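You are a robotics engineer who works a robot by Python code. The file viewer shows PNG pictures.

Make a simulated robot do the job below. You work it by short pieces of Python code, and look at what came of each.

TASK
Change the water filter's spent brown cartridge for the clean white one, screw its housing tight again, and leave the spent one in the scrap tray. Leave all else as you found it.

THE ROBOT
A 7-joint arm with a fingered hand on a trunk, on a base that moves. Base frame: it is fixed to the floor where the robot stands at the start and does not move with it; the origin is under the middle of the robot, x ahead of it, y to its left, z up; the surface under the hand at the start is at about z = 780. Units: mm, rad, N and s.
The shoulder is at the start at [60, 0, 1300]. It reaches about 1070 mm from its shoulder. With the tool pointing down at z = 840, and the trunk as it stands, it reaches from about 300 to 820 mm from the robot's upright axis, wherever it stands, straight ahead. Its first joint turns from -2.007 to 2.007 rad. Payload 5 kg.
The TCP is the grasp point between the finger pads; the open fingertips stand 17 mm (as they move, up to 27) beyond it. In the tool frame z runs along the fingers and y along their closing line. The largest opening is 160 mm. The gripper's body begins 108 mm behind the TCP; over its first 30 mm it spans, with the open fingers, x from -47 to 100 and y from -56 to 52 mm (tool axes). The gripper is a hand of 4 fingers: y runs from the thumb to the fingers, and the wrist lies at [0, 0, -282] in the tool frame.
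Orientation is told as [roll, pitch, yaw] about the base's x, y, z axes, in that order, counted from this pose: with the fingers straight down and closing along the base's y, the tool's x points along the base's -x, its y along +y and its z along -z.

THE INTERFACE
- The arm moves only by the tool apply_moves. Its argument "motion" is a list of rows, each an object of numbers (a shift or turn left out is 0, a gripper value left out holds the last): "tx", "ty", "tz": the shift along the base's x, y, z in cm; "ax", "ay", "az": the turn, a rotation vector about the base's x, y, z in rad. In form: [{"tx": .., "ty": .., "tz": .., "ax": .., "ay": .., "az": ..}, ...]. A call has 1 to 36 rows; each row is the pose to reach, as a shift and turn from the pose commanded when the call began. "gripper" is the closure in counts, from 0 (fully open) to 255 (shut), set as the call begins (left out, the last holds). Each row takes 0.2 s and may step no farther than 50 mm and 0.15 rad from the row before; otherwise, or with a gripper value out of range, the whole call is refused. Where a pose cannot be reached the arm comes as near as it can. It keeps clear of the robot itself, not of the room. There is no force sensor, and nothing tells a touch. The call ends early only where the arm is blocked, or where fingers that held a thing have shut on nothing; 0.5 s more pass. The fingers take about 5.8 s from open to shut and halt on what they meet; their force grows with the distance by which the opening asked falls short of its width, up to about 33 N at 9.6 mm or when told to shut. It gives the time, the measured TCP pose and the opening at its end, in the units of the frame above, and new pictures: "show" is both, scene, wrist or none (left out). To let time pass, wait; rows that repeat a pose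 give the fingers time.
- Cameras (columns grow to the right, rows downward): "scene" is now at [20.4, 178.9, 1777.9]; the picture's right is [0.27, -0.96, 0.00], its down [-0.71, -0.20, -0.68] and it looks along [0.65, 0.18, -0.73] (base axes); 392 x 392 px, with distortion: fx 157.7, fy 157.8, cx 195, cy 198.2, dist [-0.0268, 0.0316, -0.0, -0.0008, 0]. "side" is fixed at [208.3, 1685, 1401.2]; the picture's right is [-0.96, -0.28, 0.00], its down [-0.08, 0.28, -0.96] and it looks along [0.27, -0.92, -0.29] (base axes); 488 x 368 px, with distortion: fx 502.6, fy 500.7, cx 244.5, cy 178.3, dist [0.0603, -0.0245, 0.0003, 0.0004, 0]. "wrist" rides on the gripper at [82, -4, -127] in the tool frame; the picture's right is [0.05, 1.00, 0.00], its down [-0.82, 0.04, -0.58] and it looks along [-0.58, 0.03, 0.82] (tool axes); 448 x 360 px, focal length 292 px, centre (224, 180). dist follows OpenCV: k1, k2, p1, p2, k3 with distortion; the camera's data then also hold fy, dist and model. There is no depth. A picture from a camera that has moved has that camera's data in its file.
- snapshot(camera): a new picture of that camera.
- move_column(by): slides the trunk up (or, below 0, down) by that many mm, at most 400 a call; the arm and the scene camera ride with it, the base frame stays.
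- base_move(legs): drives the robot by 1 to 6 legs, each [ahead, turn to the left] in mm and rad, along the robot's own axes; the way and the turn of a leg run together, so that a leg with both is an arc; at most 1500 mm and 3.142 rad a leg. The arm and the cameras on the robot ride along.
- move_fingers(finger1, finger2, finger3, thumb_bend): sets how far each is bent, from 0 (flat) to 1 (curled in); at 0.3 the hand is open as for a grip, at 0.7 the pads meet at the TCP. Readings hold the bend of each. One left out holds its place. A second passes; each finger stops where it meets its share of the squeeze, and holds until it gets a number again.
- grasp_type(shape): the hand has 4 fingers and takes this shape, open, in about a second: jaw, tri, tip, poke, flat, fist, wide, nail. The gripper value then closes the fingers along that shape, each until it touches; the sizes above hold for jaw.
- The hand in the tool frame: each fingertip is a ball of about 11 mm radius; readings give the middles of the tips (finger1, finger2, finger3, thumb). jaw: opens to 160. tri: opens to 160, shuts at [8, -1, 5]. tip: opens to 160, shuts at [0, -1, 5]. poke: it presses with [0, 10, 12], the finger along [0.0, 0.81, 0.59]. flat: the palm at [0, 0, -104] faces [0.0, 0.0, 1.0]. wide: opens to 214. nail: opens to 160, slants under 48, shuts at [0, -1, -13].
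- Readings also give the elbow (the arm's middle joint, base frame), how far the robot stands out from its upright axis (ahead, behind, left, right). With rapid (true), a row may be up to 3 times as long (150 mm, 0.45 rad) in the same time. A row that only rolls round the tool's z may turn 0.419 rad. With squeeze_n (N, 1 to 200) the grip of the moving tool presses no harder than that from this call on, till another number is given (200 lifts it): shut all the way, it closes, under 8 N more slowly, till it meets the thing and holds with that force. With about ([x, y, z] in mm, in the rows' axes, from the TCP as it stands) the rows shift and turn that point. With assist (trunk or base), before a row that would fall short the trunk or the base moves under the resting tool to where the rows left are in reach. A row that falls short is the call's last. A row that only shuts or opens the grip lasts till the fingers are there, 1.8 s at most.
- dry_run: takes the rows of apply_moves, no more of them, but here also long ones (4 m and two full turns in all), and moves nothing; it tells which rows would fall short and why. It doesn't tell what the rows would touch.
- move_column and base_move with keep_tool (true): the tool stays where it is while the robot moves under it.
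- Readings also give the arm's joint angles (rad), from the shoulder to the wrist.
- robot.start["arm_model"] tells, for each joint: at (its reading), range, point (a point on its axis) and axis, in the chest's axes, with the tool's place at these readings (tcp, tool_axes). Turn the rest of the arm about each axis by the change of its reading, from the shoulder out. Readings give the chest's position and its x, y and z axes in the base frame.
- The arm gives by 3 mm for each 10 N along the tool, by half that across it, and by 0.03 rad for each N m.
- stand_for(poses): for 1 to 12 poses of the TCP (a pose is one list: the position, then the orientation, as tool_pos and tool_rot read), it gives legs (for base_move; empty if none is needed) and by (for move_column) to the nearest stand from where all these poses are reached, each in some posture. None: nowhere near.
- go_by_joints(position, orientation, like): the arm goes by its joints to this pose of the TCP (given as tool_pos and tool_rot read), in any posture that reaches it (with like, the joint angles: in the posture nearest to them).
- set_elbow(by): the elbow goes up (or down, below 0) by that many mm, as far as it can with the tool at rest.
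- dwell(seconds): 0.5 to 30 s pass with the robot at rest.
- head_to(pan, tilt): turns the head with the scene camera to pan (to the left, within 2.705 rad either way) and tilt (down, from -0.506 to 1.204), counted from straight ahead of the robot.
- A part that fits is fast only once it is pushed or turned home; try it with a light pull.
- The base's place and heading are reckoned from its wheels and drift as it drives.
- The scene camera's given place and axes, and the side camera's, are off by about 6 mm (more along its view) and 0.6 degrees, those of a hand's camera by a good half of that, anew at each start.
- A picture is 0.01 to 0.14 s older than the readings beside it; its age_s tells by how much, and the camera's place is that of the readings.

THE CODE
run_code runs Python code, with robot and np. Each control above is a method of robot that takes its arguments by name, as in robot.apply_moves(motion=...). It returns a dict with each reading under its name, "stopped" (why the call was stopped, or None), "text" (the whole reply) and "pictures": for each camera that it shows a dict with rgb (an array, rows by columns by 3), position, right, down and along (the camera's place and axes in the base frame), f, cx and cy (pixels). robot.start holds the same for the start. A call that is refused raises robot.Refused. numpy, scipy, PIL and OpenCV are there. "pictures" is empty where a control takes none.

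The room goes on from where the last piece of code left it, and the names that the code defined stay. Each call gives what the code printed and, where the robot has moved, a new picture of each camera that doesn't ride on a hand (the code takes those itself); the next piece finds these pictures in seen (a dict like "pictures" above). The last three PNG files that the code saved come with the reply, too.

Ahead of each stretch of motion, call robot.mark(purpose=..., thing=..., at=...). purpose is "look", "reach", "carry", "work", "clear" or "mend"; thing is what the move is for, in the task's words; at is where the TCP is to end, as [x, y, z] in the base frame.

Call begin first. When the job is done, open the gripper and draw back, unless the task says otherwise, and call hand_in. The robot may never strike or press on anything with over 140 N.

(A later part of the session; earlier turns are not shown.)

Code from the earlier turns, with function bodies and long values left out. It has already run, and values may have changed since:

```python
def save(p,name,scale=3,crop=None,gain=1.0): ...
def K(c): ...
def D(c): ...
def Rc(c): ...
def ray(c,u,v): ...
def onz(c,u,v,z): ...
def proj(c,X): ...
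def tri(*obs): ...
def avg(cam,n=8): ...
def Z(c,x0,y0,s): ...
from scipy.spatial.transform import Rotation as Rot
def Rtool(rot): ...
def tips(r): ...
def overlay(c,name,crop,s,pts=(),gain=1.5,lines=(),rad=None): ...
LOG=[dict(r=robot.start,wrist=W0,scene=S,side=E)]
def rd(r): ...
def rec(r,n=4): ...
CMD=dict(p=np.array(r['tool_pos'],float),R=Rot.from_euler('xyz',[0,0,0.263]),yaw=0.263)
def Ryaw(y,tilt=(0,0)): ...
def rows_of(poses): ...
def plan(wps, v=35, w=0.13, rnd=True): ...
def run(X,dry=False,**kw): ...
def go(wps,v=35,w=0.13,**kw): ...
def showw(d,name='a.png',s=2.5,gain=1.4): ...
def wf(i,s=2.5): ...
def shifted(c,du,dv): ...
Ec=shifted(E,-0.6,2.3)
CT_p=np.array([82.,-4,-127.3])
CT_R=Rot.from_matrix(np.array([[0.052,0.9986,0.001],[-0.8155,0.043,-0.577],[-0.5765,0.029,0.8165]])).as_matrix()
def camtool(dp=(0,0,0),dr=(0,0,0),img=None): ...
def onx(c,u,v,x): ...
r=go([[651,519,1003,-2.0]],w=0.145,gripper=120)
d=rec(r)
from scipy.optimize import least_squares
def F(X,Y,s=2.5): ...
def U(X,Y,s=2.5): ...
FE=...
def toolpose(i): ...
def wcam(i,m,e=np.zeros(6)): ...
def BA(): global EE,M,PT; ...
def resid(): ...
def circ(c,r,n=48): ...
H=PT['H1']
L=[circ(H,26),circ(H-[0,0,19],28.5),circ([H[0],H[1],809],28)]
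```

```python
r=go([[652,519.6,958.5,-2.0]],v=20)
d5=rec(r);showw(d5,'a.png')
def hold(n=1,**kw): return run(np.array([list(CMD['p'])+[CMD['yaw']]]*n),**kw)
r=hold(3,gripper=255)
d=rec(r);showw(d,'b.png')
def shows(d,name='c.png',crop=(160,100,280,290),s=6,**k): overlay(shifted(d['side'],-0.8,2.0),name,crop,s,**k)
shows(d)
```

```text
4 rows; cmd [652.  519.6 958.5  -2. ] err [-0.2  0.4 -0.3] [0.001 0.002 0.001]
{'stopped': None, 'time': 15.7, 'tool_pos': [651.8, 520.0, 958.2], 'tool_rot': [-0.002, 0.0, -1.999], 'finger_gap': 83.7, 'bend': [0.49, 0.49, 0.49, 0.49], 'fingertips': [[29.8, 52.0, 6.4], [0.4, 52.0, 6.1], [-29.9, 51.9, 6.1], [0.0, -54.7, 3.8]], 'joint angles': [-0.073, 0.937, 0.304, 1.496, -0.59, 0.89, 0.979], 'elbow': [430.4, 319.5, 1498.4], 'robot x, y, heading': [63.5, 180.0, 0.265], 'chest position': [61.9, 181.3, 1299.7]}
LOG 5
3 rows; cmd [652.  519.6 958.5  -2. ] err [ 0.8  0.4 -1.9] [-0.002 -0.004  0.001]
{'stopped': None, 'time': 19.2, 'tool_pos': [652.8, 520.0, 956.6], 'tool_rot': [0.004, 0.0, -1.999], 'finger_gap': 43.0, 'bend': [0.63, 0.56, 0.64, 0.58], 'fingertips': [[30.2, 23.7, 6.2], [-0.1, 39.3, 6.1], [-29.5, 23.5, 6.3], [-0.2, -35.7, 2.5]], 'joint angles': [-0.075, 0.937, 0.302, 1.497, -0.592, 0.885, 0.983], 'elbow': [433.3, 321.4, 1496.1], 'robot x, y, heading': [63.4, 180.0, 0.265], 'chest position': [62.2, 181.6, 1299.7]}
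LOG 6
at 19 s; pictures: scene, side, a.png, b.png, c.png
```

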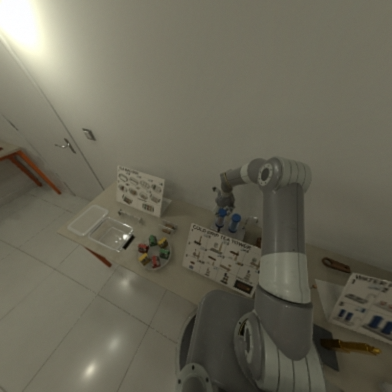

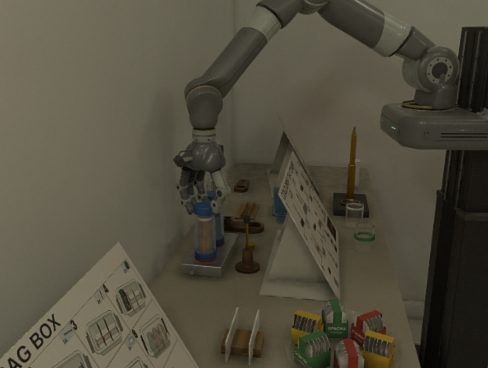

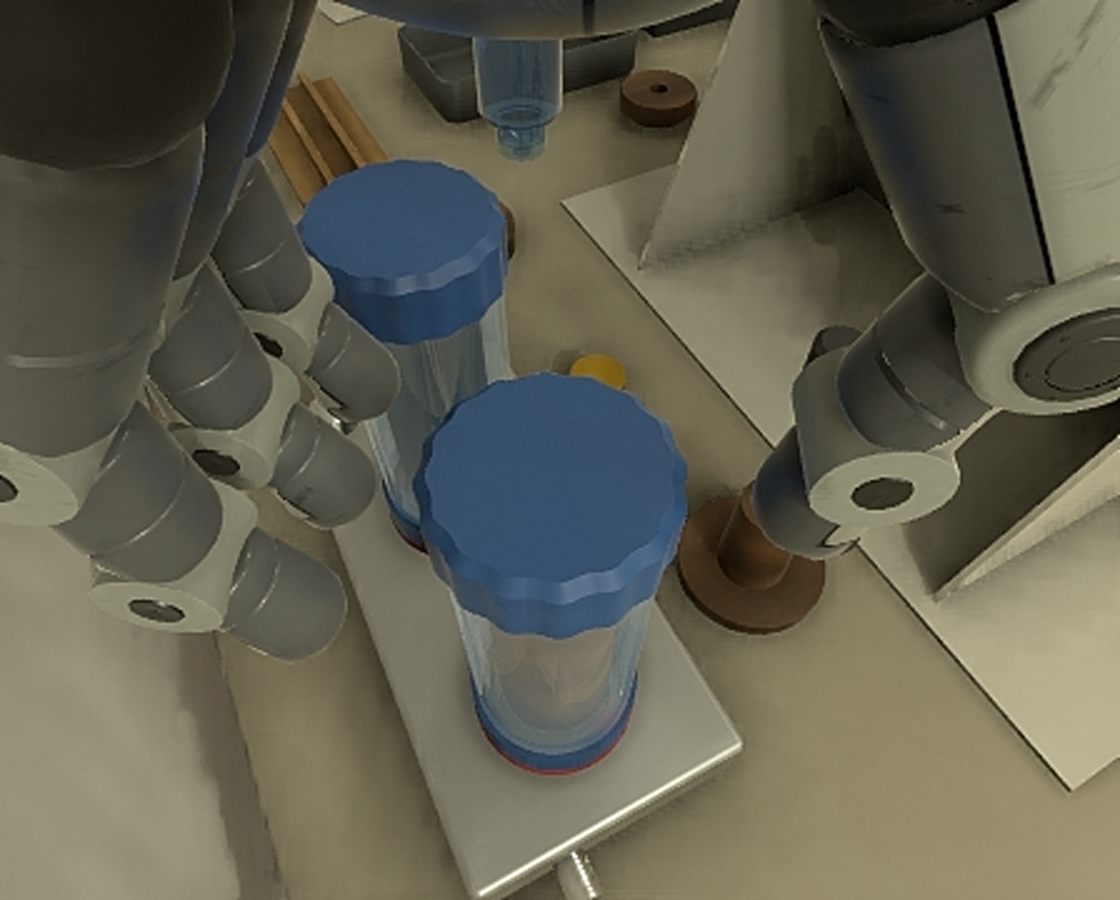

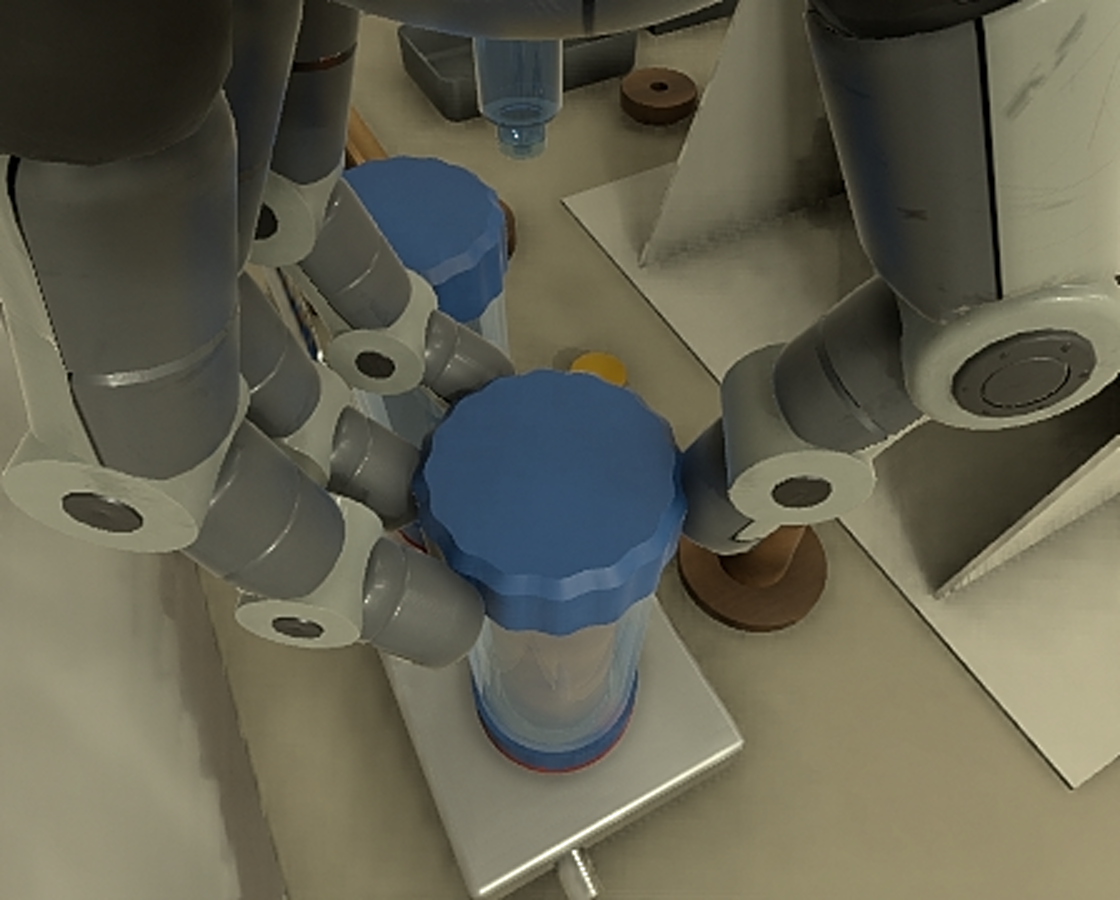

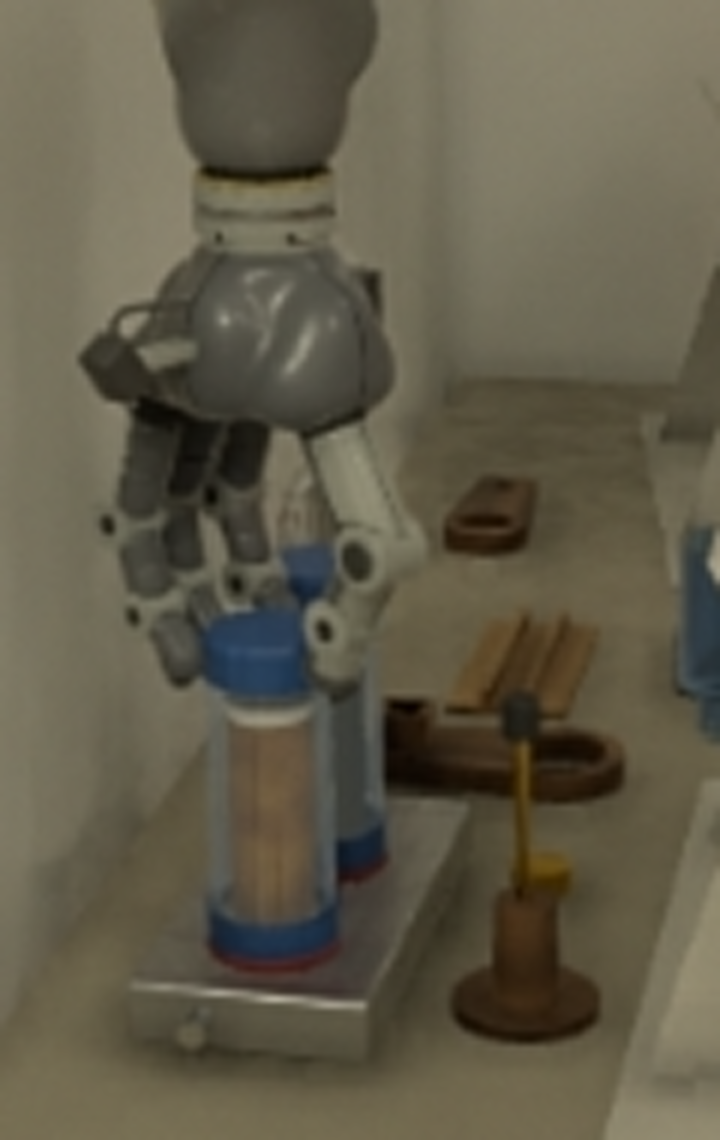

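```python
robot.mark(purpose='work',thing="water filter's housing (unscrew)",at=[652,520,962])
r=go([[652,519.6,959.3,-1.3]],w=0.1)
d=rec(r);showw(d,'b.png');shows(d)
```

```text
9 rows; cmd [652.  519.6 959.3  -1.3] err [ 0.5 -0.5 -0.9] [-0.005 -0.002  0.003]
{'stopped': None, 'time': 21.3, 'tool_pos': [652.5, 519.1, 958.4], 'tool_rot': [0.001, -0.005, -1.297], 'finger_gap': 42.8, 'bend': [0.64, 0.56, 0.64, 0.58], 'fingertips': [[30.2, 23.7, 6.2], [-0.1, 39.3, 6.1], [-29.5, 23.5, 6.3], [-0.2, -35.7, 2.5]], 'joint angles': [0.003, 0.96, 0.419, 1.499, -0.737, 0.918, 0.358], 'elbow': [442.5, 302.9, 1491.9], 'robot x, y, heading': [63.4, 180.0, 0.265], 'chest position': [62.3, 181.4, 1299.7]}
LOG 7
at 21 s; pictures: scene, side, b.png, c.png
```

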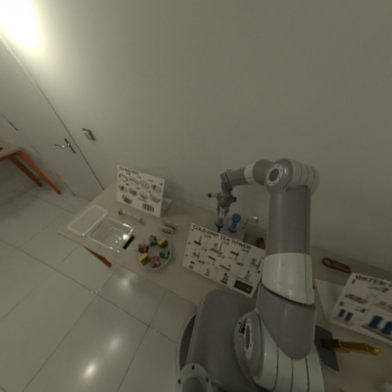

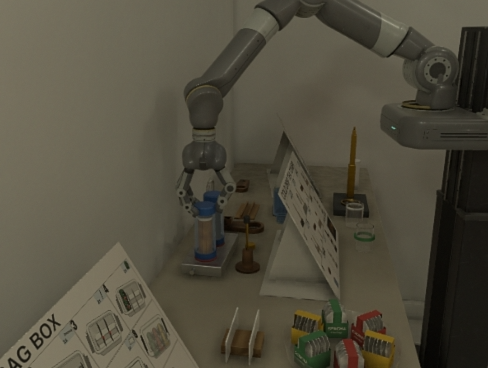

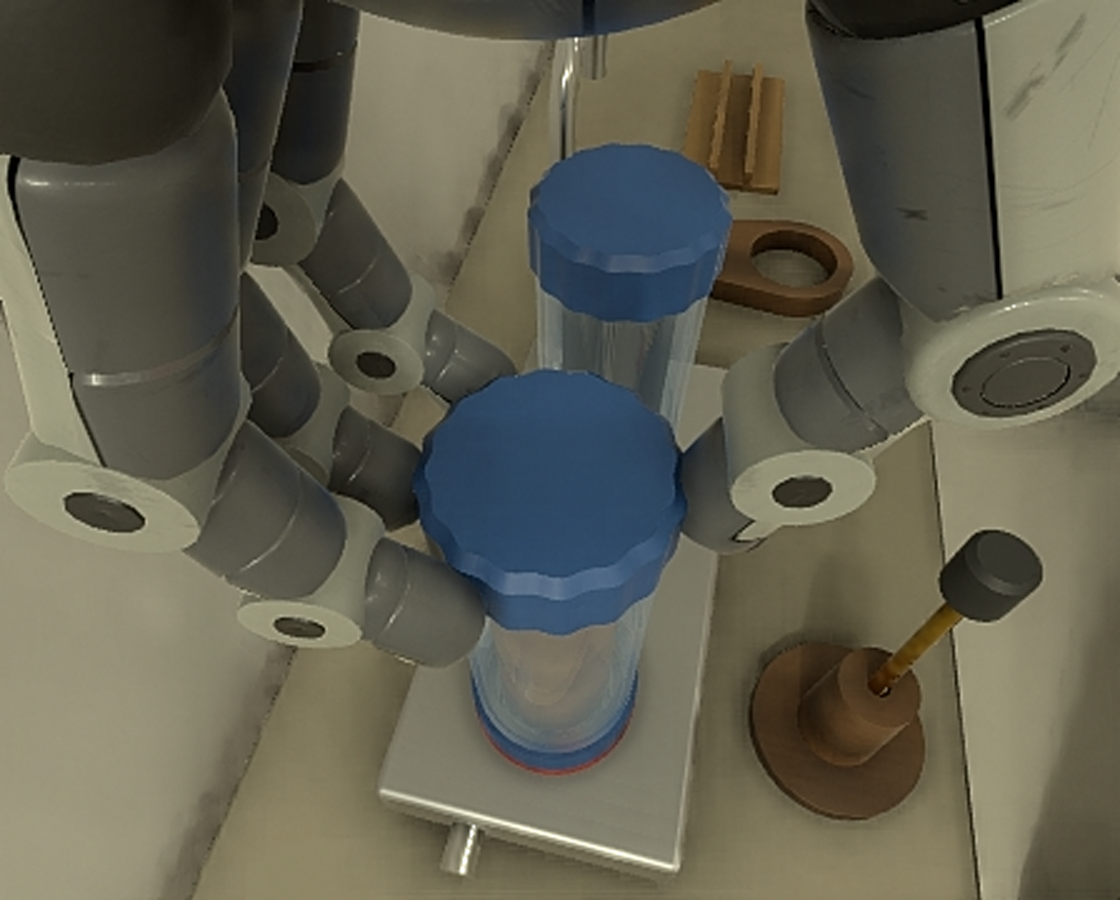

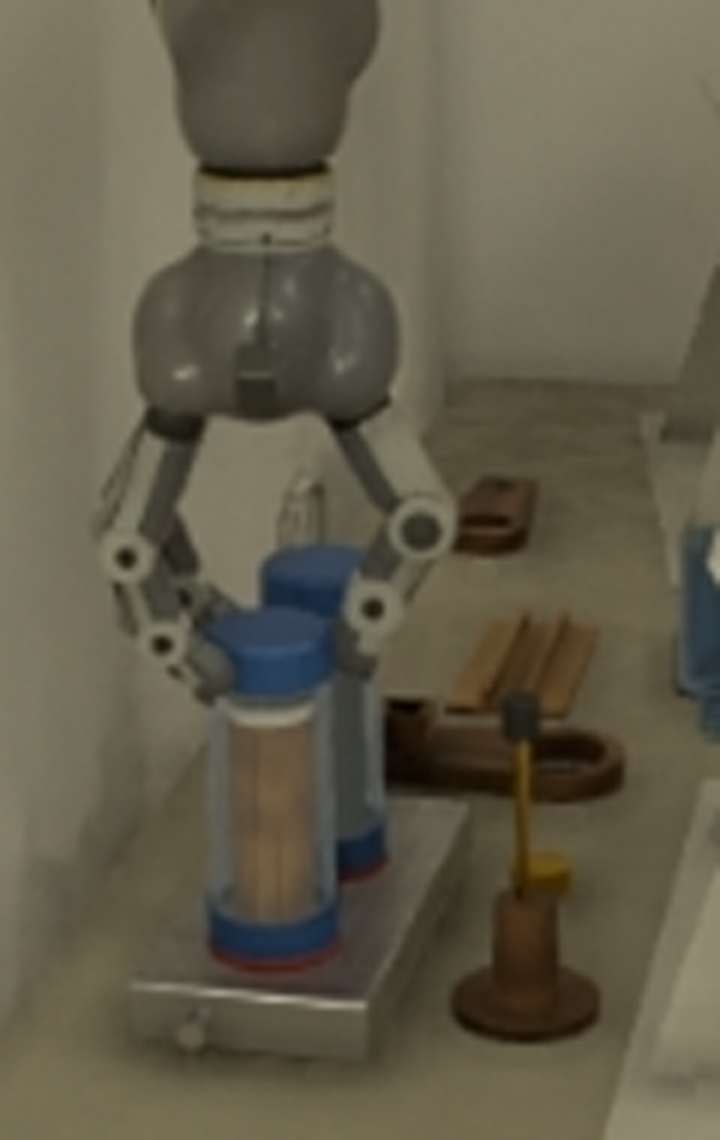

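```python
def prof(c,u0=201,u1=209):
    a=np.array(c['rgb'],float)[:,u0:u1].mean(1);return a
def rise(c,ref=None,v0=250,v1=257):
    ref=ref or LOG[4]['side'];A=prof(ref);B=prof(c);v=np.arange(v0,v1+1.)
    from scipy.interpolate import CubicSpline
    f=CubicSpline(np.arange(len(B)),B)
    ss=np.arange(-2,12,0.02);e=[]
    for s in ss:
        b=f(v-s);a=A[v0:v1+1];g=(a*b).sum()/(b*b).sum();e.append(((a-g*b)**2).mean())
    k=np.argmin(e);return round(ss[k]*2.95,2),round(e[k],1)
for i in (3,5,6,7): print(i,rise(LOG[i]['side']),rise(LOG[i]['side'],v0=212,v1=217))
r=go([[652,519.6,961.5,0.4]],w=0.145)
d=rec(r);showw(d,'b.png');shows(d);print(rise(d['side']),rise(d['side'],v0=212,v1=217))
```

```text
3 (np.float64(0.06), np.float64(0.1)) (np.float64(0.0), np.float64(0.1))
5 (np.float64(0.06), np.float64(0.1)) (np.float64(-0.06), np.float64(0.0))
6 (np.float64(0.0), np.float64(0.2)) (np.float64(0.12), np.float64(0.3))
7 (np.float64(0.18), np.float64(1.1)) (np.float64(0.3), np.float64(0.6))
14 rows; cmd [652.  519.6 961.5   0.4] err [ 2.8 -1.4 -3.1] [ 0.002 -0.002  0.002]
{'stopped': None, 'time': 24.3, 'tool_pos': [654.8, 518.2, 958.4], 'tool_rot': [0.001, -0.003, 0.402], 'finger_gap': 42.8, 'bend': [0.64, 0.56, 0.64, 0.58], 'fingertips': [[30.6, 22.4, 6.3], [-0.1, 38.1, 6.7], [-30.0, 22.1, 6.5], [-0.2, -35.7, 2.5]], 'joint angles': [0.175, 1.047, 0.686, 1.494, -1.065, 1.035, -1.208], 'elbow': [468.2, 256.9, 1465.3], 'robot x, y, heading': [63.5, 180.0, 0.265], 'chest position': [64.3, 180.9, 1301.2]}
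LOG 8
(np.float64(1.0), np.float64(0.7)) (np.float64(25.19), np.float64(201.7))
at 24 s; pictures: scene, side, b.png, c.png
```

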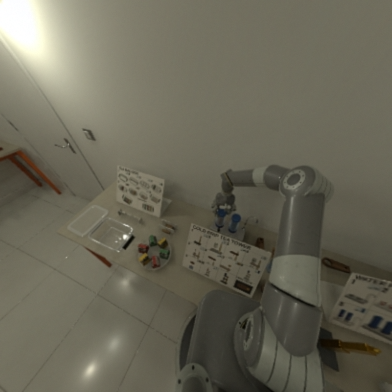

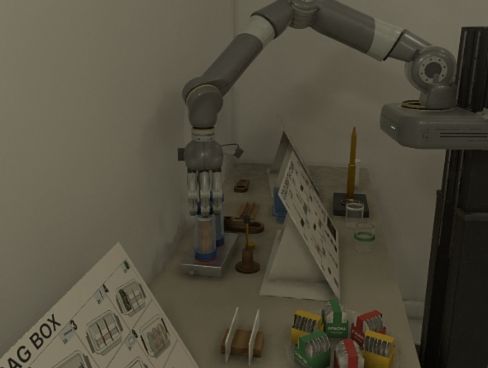

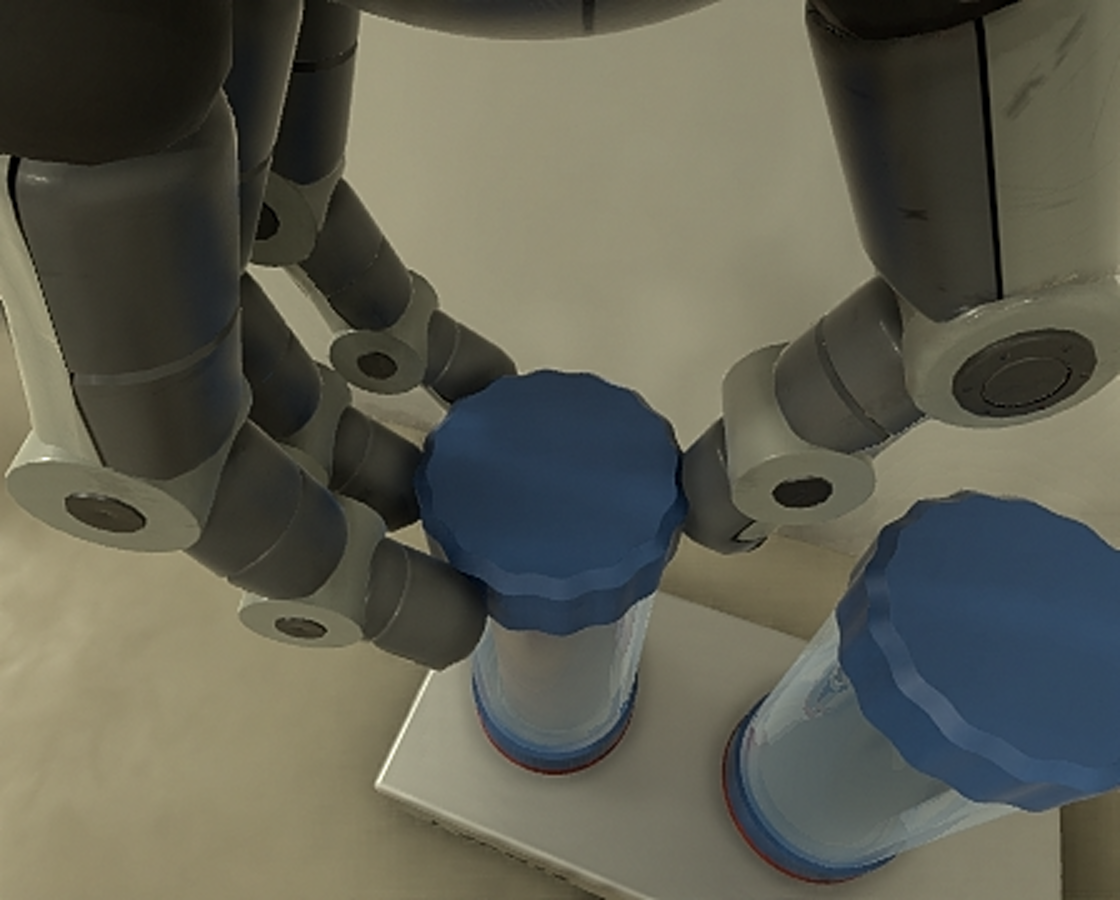

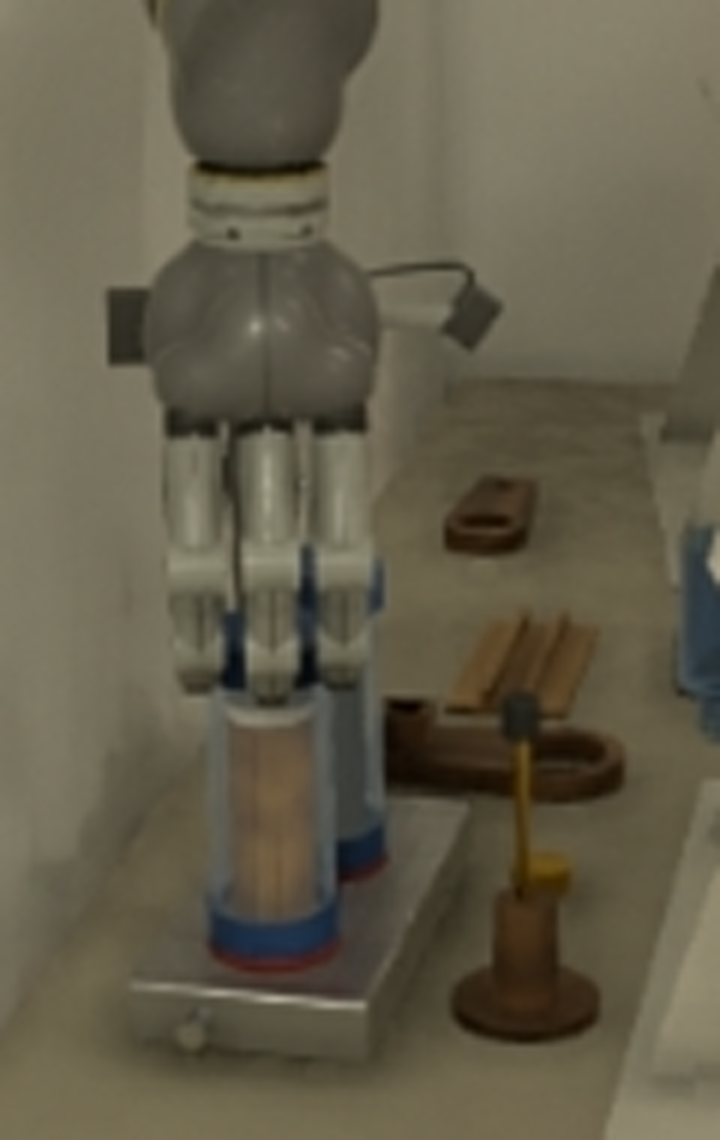

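```python
X=plan([[652.3,519.6,963.2,2.15]],w=0.145)
print(run(X,dry=True)['text'])
r=run(X)
d=rec(r);showw(d,'b.png');shows(d);print(rise(d['side']),rise(d['side'],v0=212,v1=217))
```

```text
every row is in reach
fingertips at the last pose, as now bent (base frame): [[650.0, 482.0, 957.0], [621.0, 499.0, 957.0], [618.0, 533.0, 957.0], [683.0, 540.0, 960.0]]
14 rows; cmd [652.3  519.6  963.2    2.15] err [ 1.5  2.3 -4.8] [0.    0.005 0.   ]
{'stopped': None, 'time': 27.4, 'tool_pos': [653.8, 521.9, 958.4], 'tool_rot': [0.004, -0.003, 2.15], 'finger_gap': 42.8, 'bend': [0.64, 0.56, 0.64, 0.58], 'fingertips': [[30.1, 24.4, 6.1], [0.0, 38.0, 6.6], [-29.8, 22.9, 5.7], [-0.2, -35.7, 2.5]], 'joint angles': [0.264, 1.124, 0.85, 1.491, -1.262, 1.148, -2.909], 'elbow': [478.6, 224.8, 1443.3], 'robot x, y, heading': [63.4, 180.0, 0.265], 'chest position': [62.9, 181.6, 1298.5]}
LOG 9
(np.float64(1.36), np.float64(0.2)) (np.float64(2.3), np.float64(0.6))
at 27 s; pictures: scene, side, b.png, c.png
```

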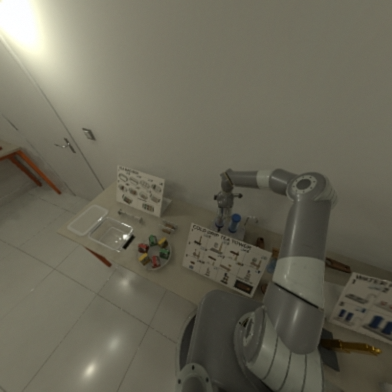

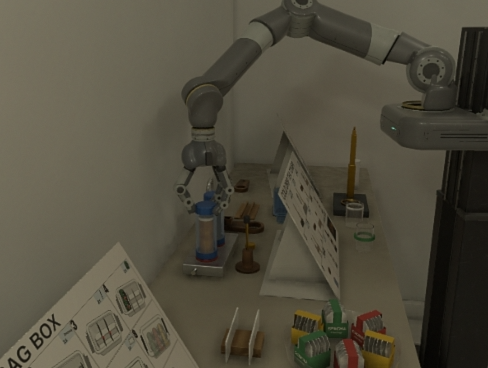

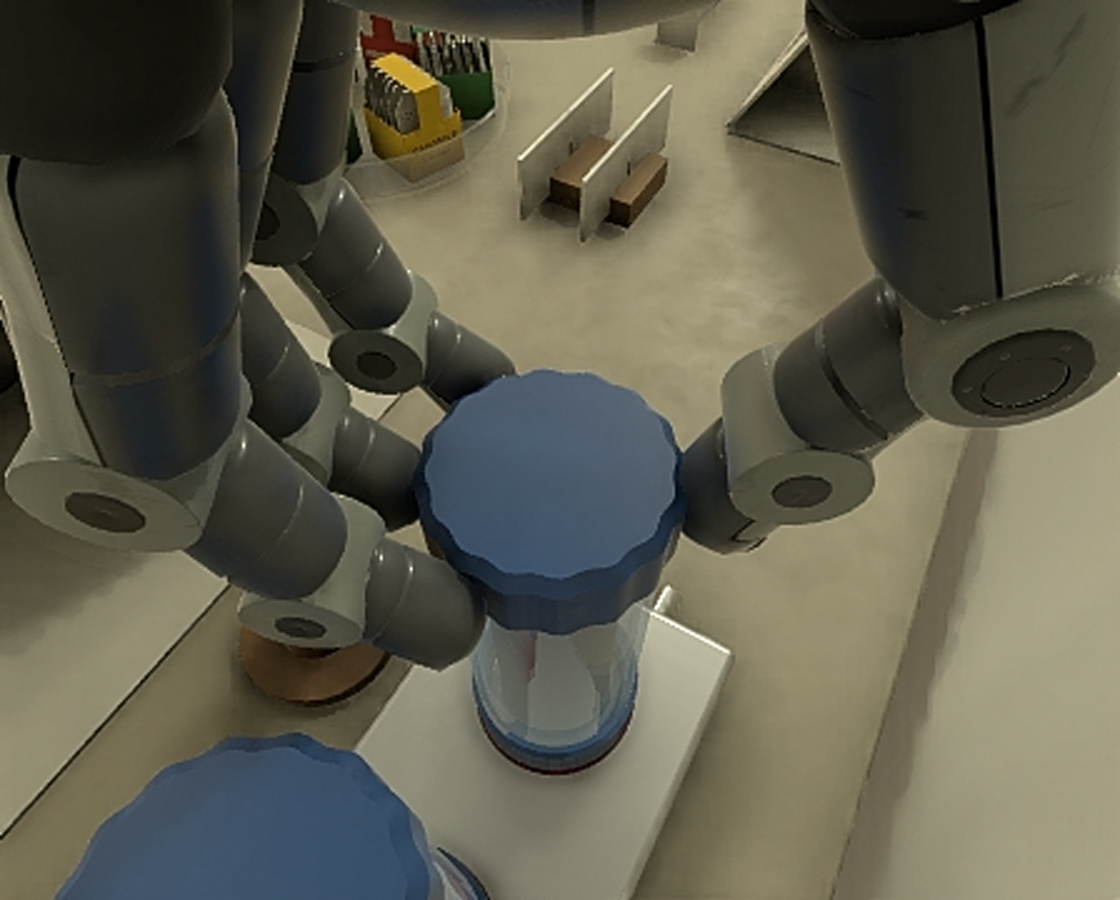

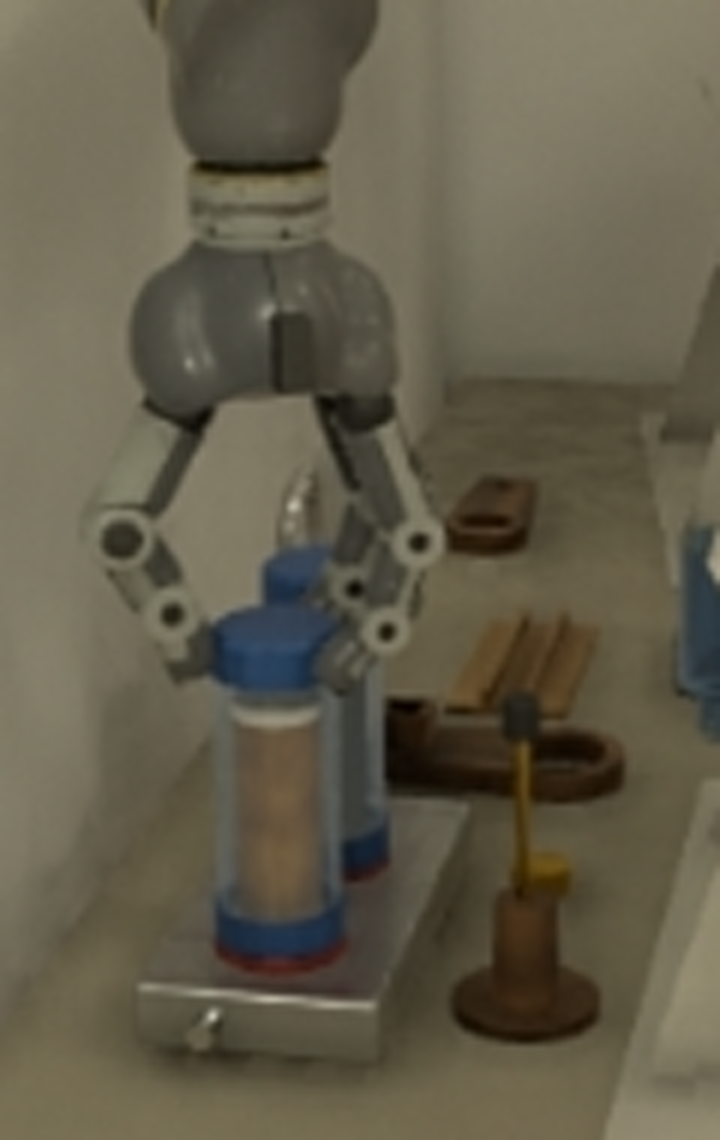

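```python
def rewind(xy,z,yaw,lift=26,opening=128):
    p0=CMD['p'].copy();y0=CMD['yaw'];sg=np.sign(yaw-y0)
    top=max(p0[2],z)+lift
    X=[[*xy,p0[2]+(top-p0[2])*0.45,y0+sg*0.04],[*xy,top,y0+sg*0.18]]
    a,b=y0+sg*0.18,yaw-sg*0.2
    n=int(np.ceil(abs(b-a)/0.36))
    X+=[[*xy,top,y] for y in np.linspace(a,b,n+1)[1:]]
    X+=[[*xy,top-(top-z)*0.25,yaw-sg*0.06],[*xy,top-(top-z)*0.7,yaw],[*xy,z,yaw]]
    return run(np.array(X))
robot.mark(purpose='reach',thing="water filter's housing (new grip for the next stroke)",at=[651,519,960])
r=run(np.array([[652.3,519.6,960.3,2.15]]))
r=hold(1,gripper=128)
d=rec(r);showw(d,'a.png');print(rise(d['side']),rise(d['side'],v0=212,v1=217))
if r['finger_gap']>70:
    r=rewind([651.1,518.8],960.3,-2.0)
    d=rec(r);showw(d,'b.png');shows(d);print(rise(d['side']),rise(d['side'],v0=212,v1=217))
```

```text
1 rows; cmd [652.3  519.6  960.3    2.15] err [ 1.5  2.4 -2.2] [0.001 0.003 0.   ]
{'stopped': None, 'time': 27.8, 'tool_pos': [653.8, 522.0, 958.1], 'tool_rot': [0.002, -0.003, 2.15], 'finger_gap': 42.5, 'bend': [0.64, 0.56, 0.64, 0.58], 'fingertips': [[30.1, 24.4, 6.1], [0.0, 38.0, 6.6], [-29.8, 22.9, 5.7], [-0.2, -35.7, 2.5]], 'joint angles': [0.264, 1.124, 0.85, 1.491, -1.262, 1.145, -2.908], 'elbow': [478.6, 224.8, 1443.3], 'robot x, y, heading': [63.4, 180.0, 0.265], 'chest position': [62.8, 181.6, 1298.6]}
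1 rows; cmd [652.3  519.6  960.3    2.15] err [1.3 0.5 0.7] [0.004 0.004 0.001]
{'stopped': None, 'time': 29.3, 'tool_pos': [653.6, 520.1, 961.0], 'tool_rot': [0.001, -0.005, 2.151], 'finger_gap': 79.7, 'bend': [0.5, 0.5, 0.5, 0.5], 'fingertips': [[29.8, 49.7, 7.2], [0.9, 50.6, 6.4], [-29.6, 50.5, 5.5], [-0.3, -53.0, 3.9]], 'joint angles': [0.264, 1.121, 0.85, 1.494, -1.262, 1.143, -2.906], 'elbow': [478.2, 228.4, 1442.5], 'robot x, y, heading': [63.5, 180.0, 0.265], 'chest position': [60.9, 181.2, 1299.6]}
LOG 10
(np.float64(1.42), np.float64(1.0)) (np.float64(2.01), np.float64(1.4))
16 rows; cmd [651.1 518.8 960.3  -2. ] err [ 1.4  0.8 -2. ] [0.    0.003 0.004]
{'stopped': None, 'time': 33.6, 'tool_pos': [652.5, 519.6, 958.3], 'tool_rot': [-0.003, -0.001, -1.996], 'finger_gap': 79.3, 'bend': [0.5, 0.5, 0.5, 0.5], 'fingertips': [[29.8, 49.7, 7.2], [0.9, 50.6, 6.4], [-29.4, 49.8, 6.5], [-0.3, -53.0, 3.9]], 'joint angles': [-0.066, 0.934, 0.311, 1.499, -0.597, 0.894, 0.977], 'elbow': [432.8, 317.8, 1499.3], 'robot x, y, heading': [63.4, 180.0, 0.265], 'chest position': [60.8, 181.3, 1299.7]}
LOG 11
(np.float64(1.36), np.float64(1.0)) (np.float64(2.12), np.float64(0.7))
at 34 s; pictures: scene, side, a.png, b.png, c.png
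```

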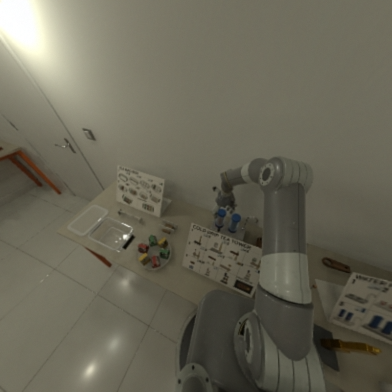

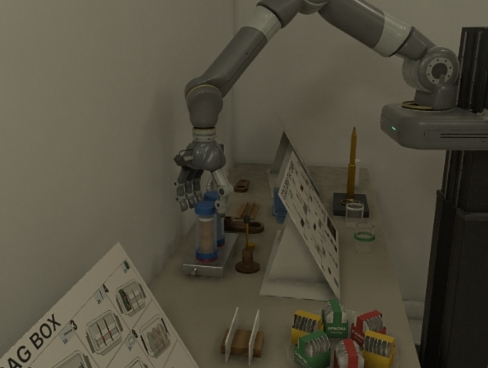

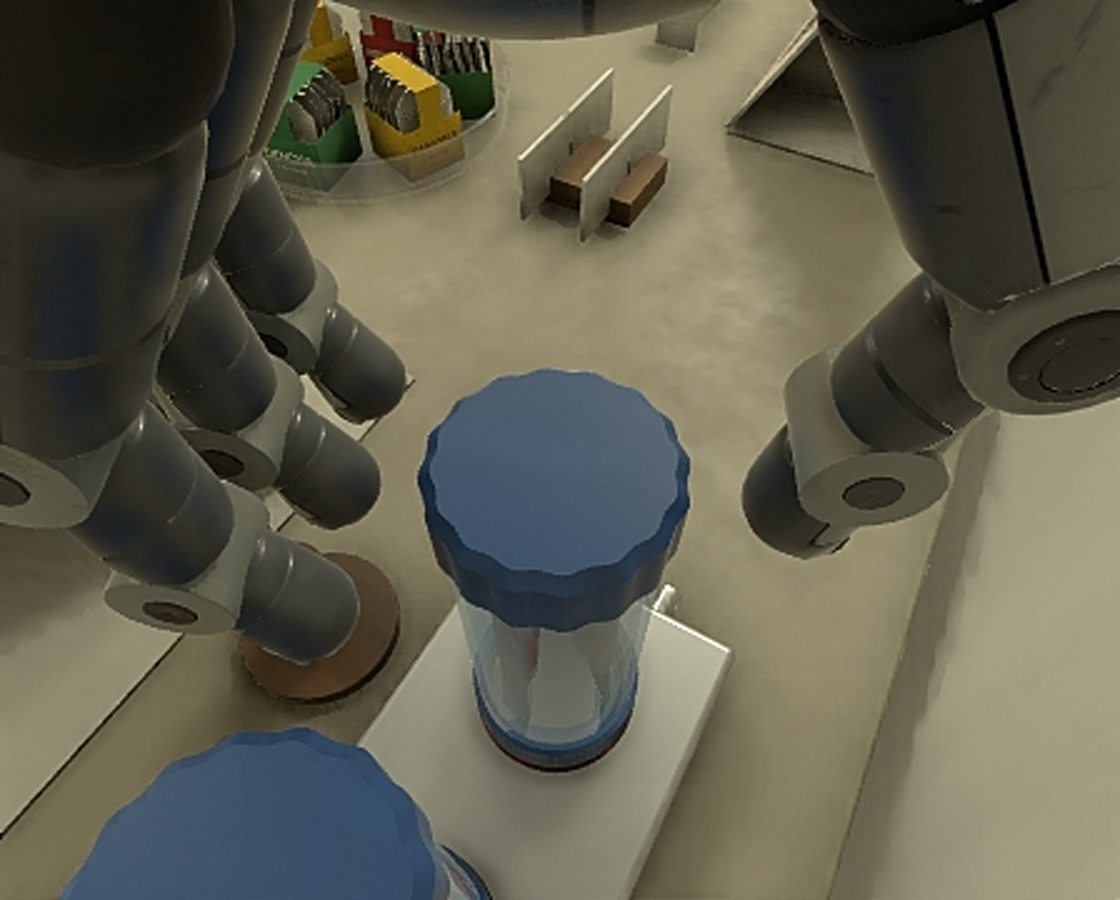

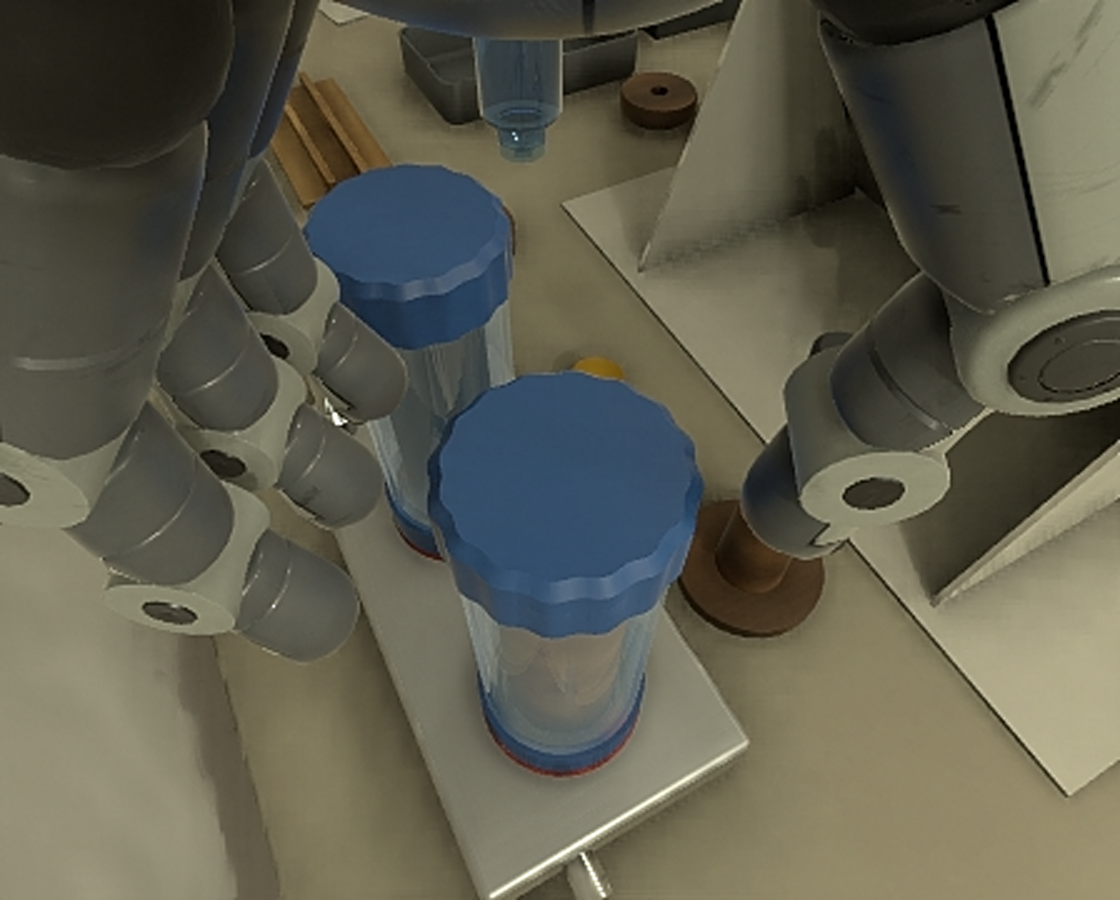

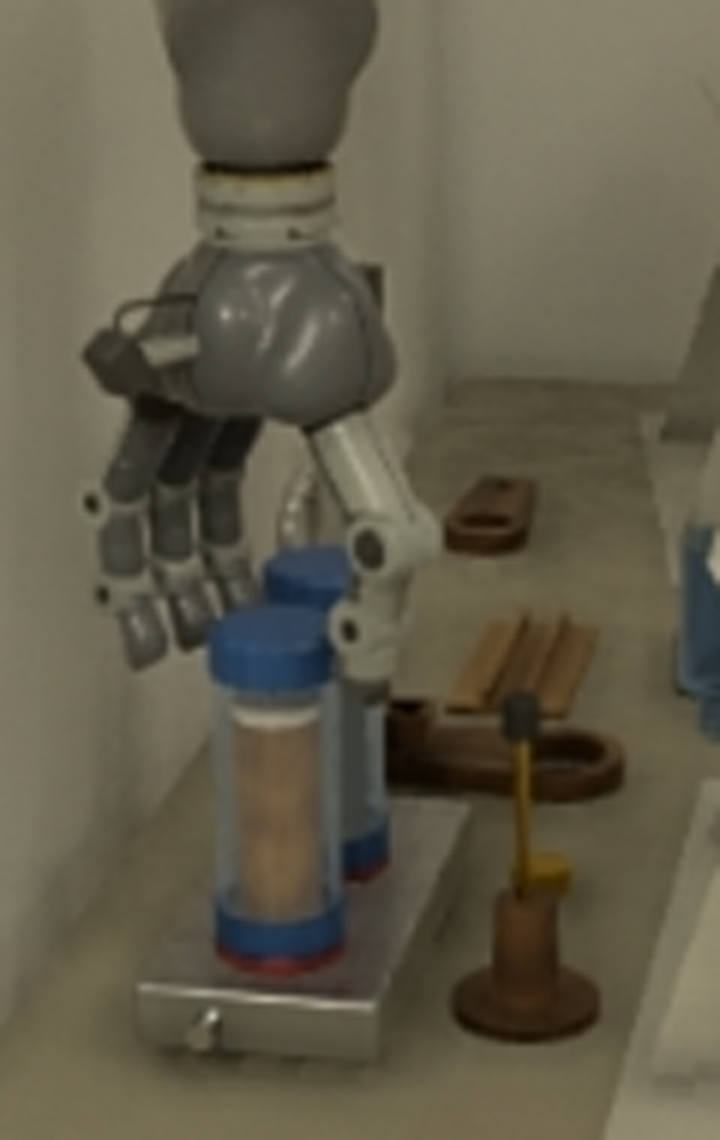

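```python
r=run(np.array([[650.3,519.5,960.6,-2.0]]*3),gripper=255)
if r['finger_gap']>46: r=hold(1,gripper=255)
d=rec(r);showw(d,'a.png');print(rise(d['side']),rise(d['side'],v0=212,v1=217))
```

```text
3 rows; cmd [650.3 519.5 960.6  -2. ] err [-0.3  0.7  0.1] [-0.     0.002  0.004]
{'stopped': None, 'time': 34.7, 'tool_pos': [650.0, 520.2, 960.7], 'tool_rot': [-0.002, -0.001, -1.996], 'finger_gap': 56.0, 'bend': [0.56, 0.56, 0.56, 0.56], 'fingertips': [[30.1, 37.1, 6.8], [0.1, 38.6, 6.7], [-30.1, 38.1, 5.6], [0.1, -41.3, 3.9]], 'joint angles': [-0.068, 0.932, 0.311, 1.499, -0.597, 0.894, 0.979], 'elbow': [430.0, 314.9, 1498.2], 'robot x, y, heading': [63.5, 180.0, 0.265], 'chest position': [60.8, 181.3, 1299.7]}
1 rows; cmd [650.3 519.5 960.6  -2. ] err [-0.4  0.7  0.1] [0.    0.003 0.004]
{'stopped': None, 'time': 35.4, 'tool_pos': [649.9, 520.2, 960.7], 'tool_rot': [-0.003, -0.001, -1.996], 'finger_gap': 48.2, 'bend': [0.63, 0.56, 0.62, 0.56], 'fingertips': [[29.7, 24.9, 6.4], [0.7, 40.4, 5.2], [-30.6, 26.7, 6.6], [0.1, -41.3, 3.9]], 'joint angles': [-0.068, 0.932, 0.312, 1.499, -0.597, 0.895, 0.977], 'elbow': [430.0, 314.9, 1498.2], 'robot x, y, heading': [63.4, 180.0, 0.265], 'chest position': [60.8, 181.3, 1299.7]}
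LOG 12
(np.float64(1.12), np.float64(0.6)) (np.float64(2.07), np.float64(1.3))
at 35 s; pictures: scene, side, a.png
```

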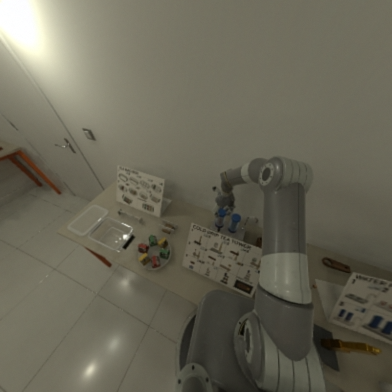

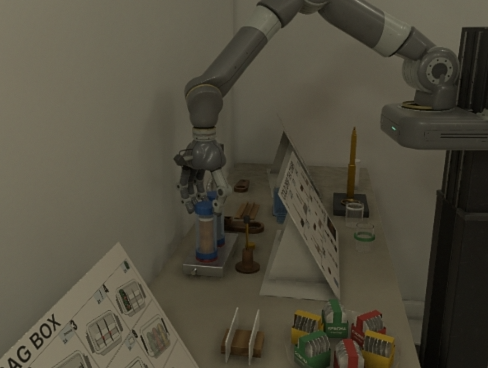

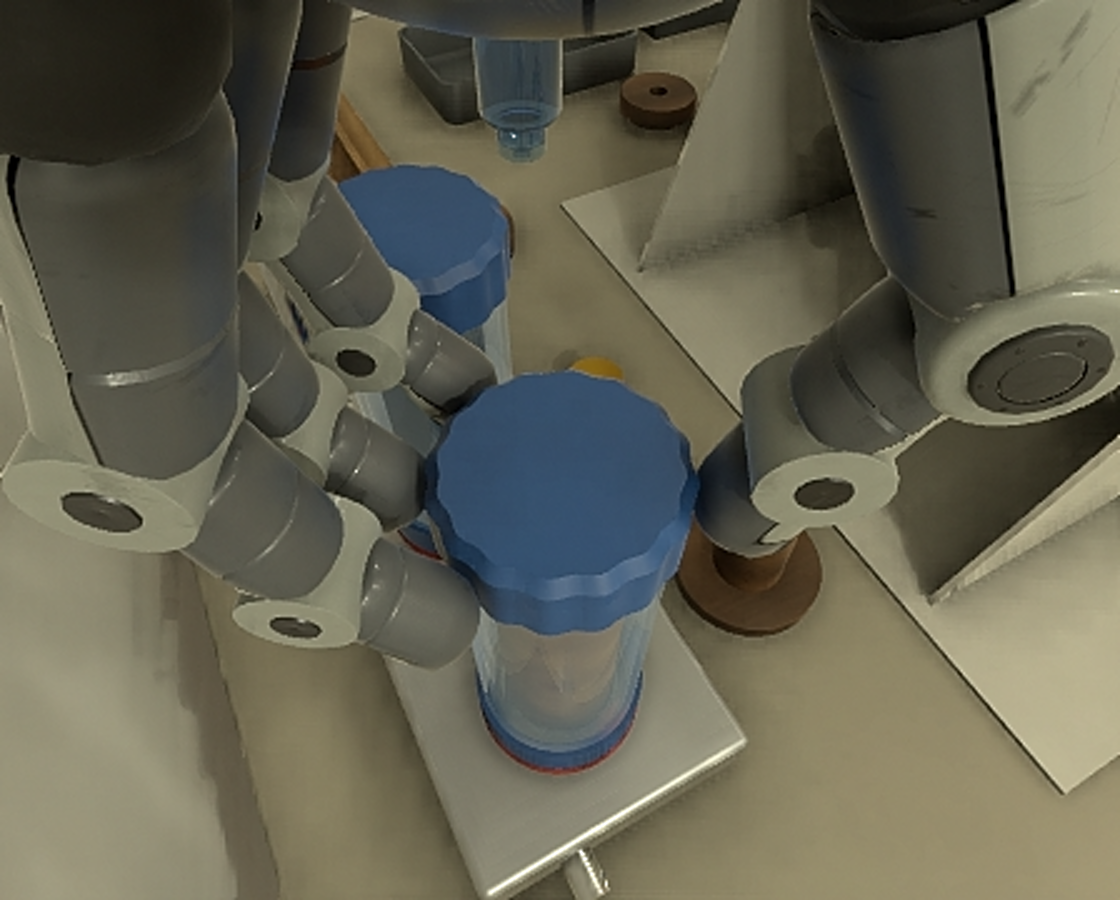

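```python
r=hold(3,gripper=255)
robot.mark(purpose='work',thing="water filter's housing (unscrew)",at=[650,519.5,964])
r=go([[650.3,519.5,963.4,0.6]],w=0.145)
d=rec(r);showw(d,'b.png');shows(d);print(rise(d['side']),rise(d['side'],v0=212,v1=217))
```

```text
3 rows; cmd [650.3 519.5 960.6  -2. ] err [ 0.5  1.1 -1.5] [ 0.001 -0.     0.006]
{'stopped': None, 'time': 36.8, 'tool_pos': [650.8, 520.6, 959.1], 'tool_rot': [0.0, 0.001, -1.994], 'finger_gap': 42.6, 'bend': [0.65, 0.57, 0.65, 0.57], 'fingertips': [[29.9, 21.0, 6.0], [0.0, 37.7, 6.2], [-30.2, 20.1, 6.3], [-0.2, -38.6, 2.9]], 'joint angles': [-0.068, 0.932, 0.311, 1.501, -0.597, 0.892, 0.981], 'elbow': [432.9, 318.0, 1499.7], 'robot x, y, heading': [63.4, 180.0, 0.265], 'chest position': [61.1, 181.3, 1299.6]}
20 rows; cmd [650.3 519.5 963.4   0.6] err [ 1.6  1.6 -2.5] [ 0.002  0.006 -0.002]
{'stopped': None, 'time': 41.1, 'tool_pos': [651.9, 521.1, 960.9], 'tool_rot': [0.005, 0.004, 0.598], 'finger_gap': 43.0, 'bend': [0.65, 0.57, 0.65, 0.57], 'fingertips': [[29.9, 21.0, 6.0], [0.0, 37.7, 6.2], [-30.2, 20.8, 6.2], [-0.2, -38.6, 2.9]], 'joint angles': [0.187, 1.052, 0.71, 1.496, -1.082, 1.058, -1.403], 'elbow': [468.0, 248.0, 1464.3], 'robot x, y, heading': [63.4, 180.0, 0.265], 'chest position': [63.1, 181.1, 1299.6]}
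LOG 13
(np.float64(2.89), np.float64(1.9)) (np.float64(33.63), np.float64(126.6))
at 41 s; pictures: scene, side, b.png, c.png
```

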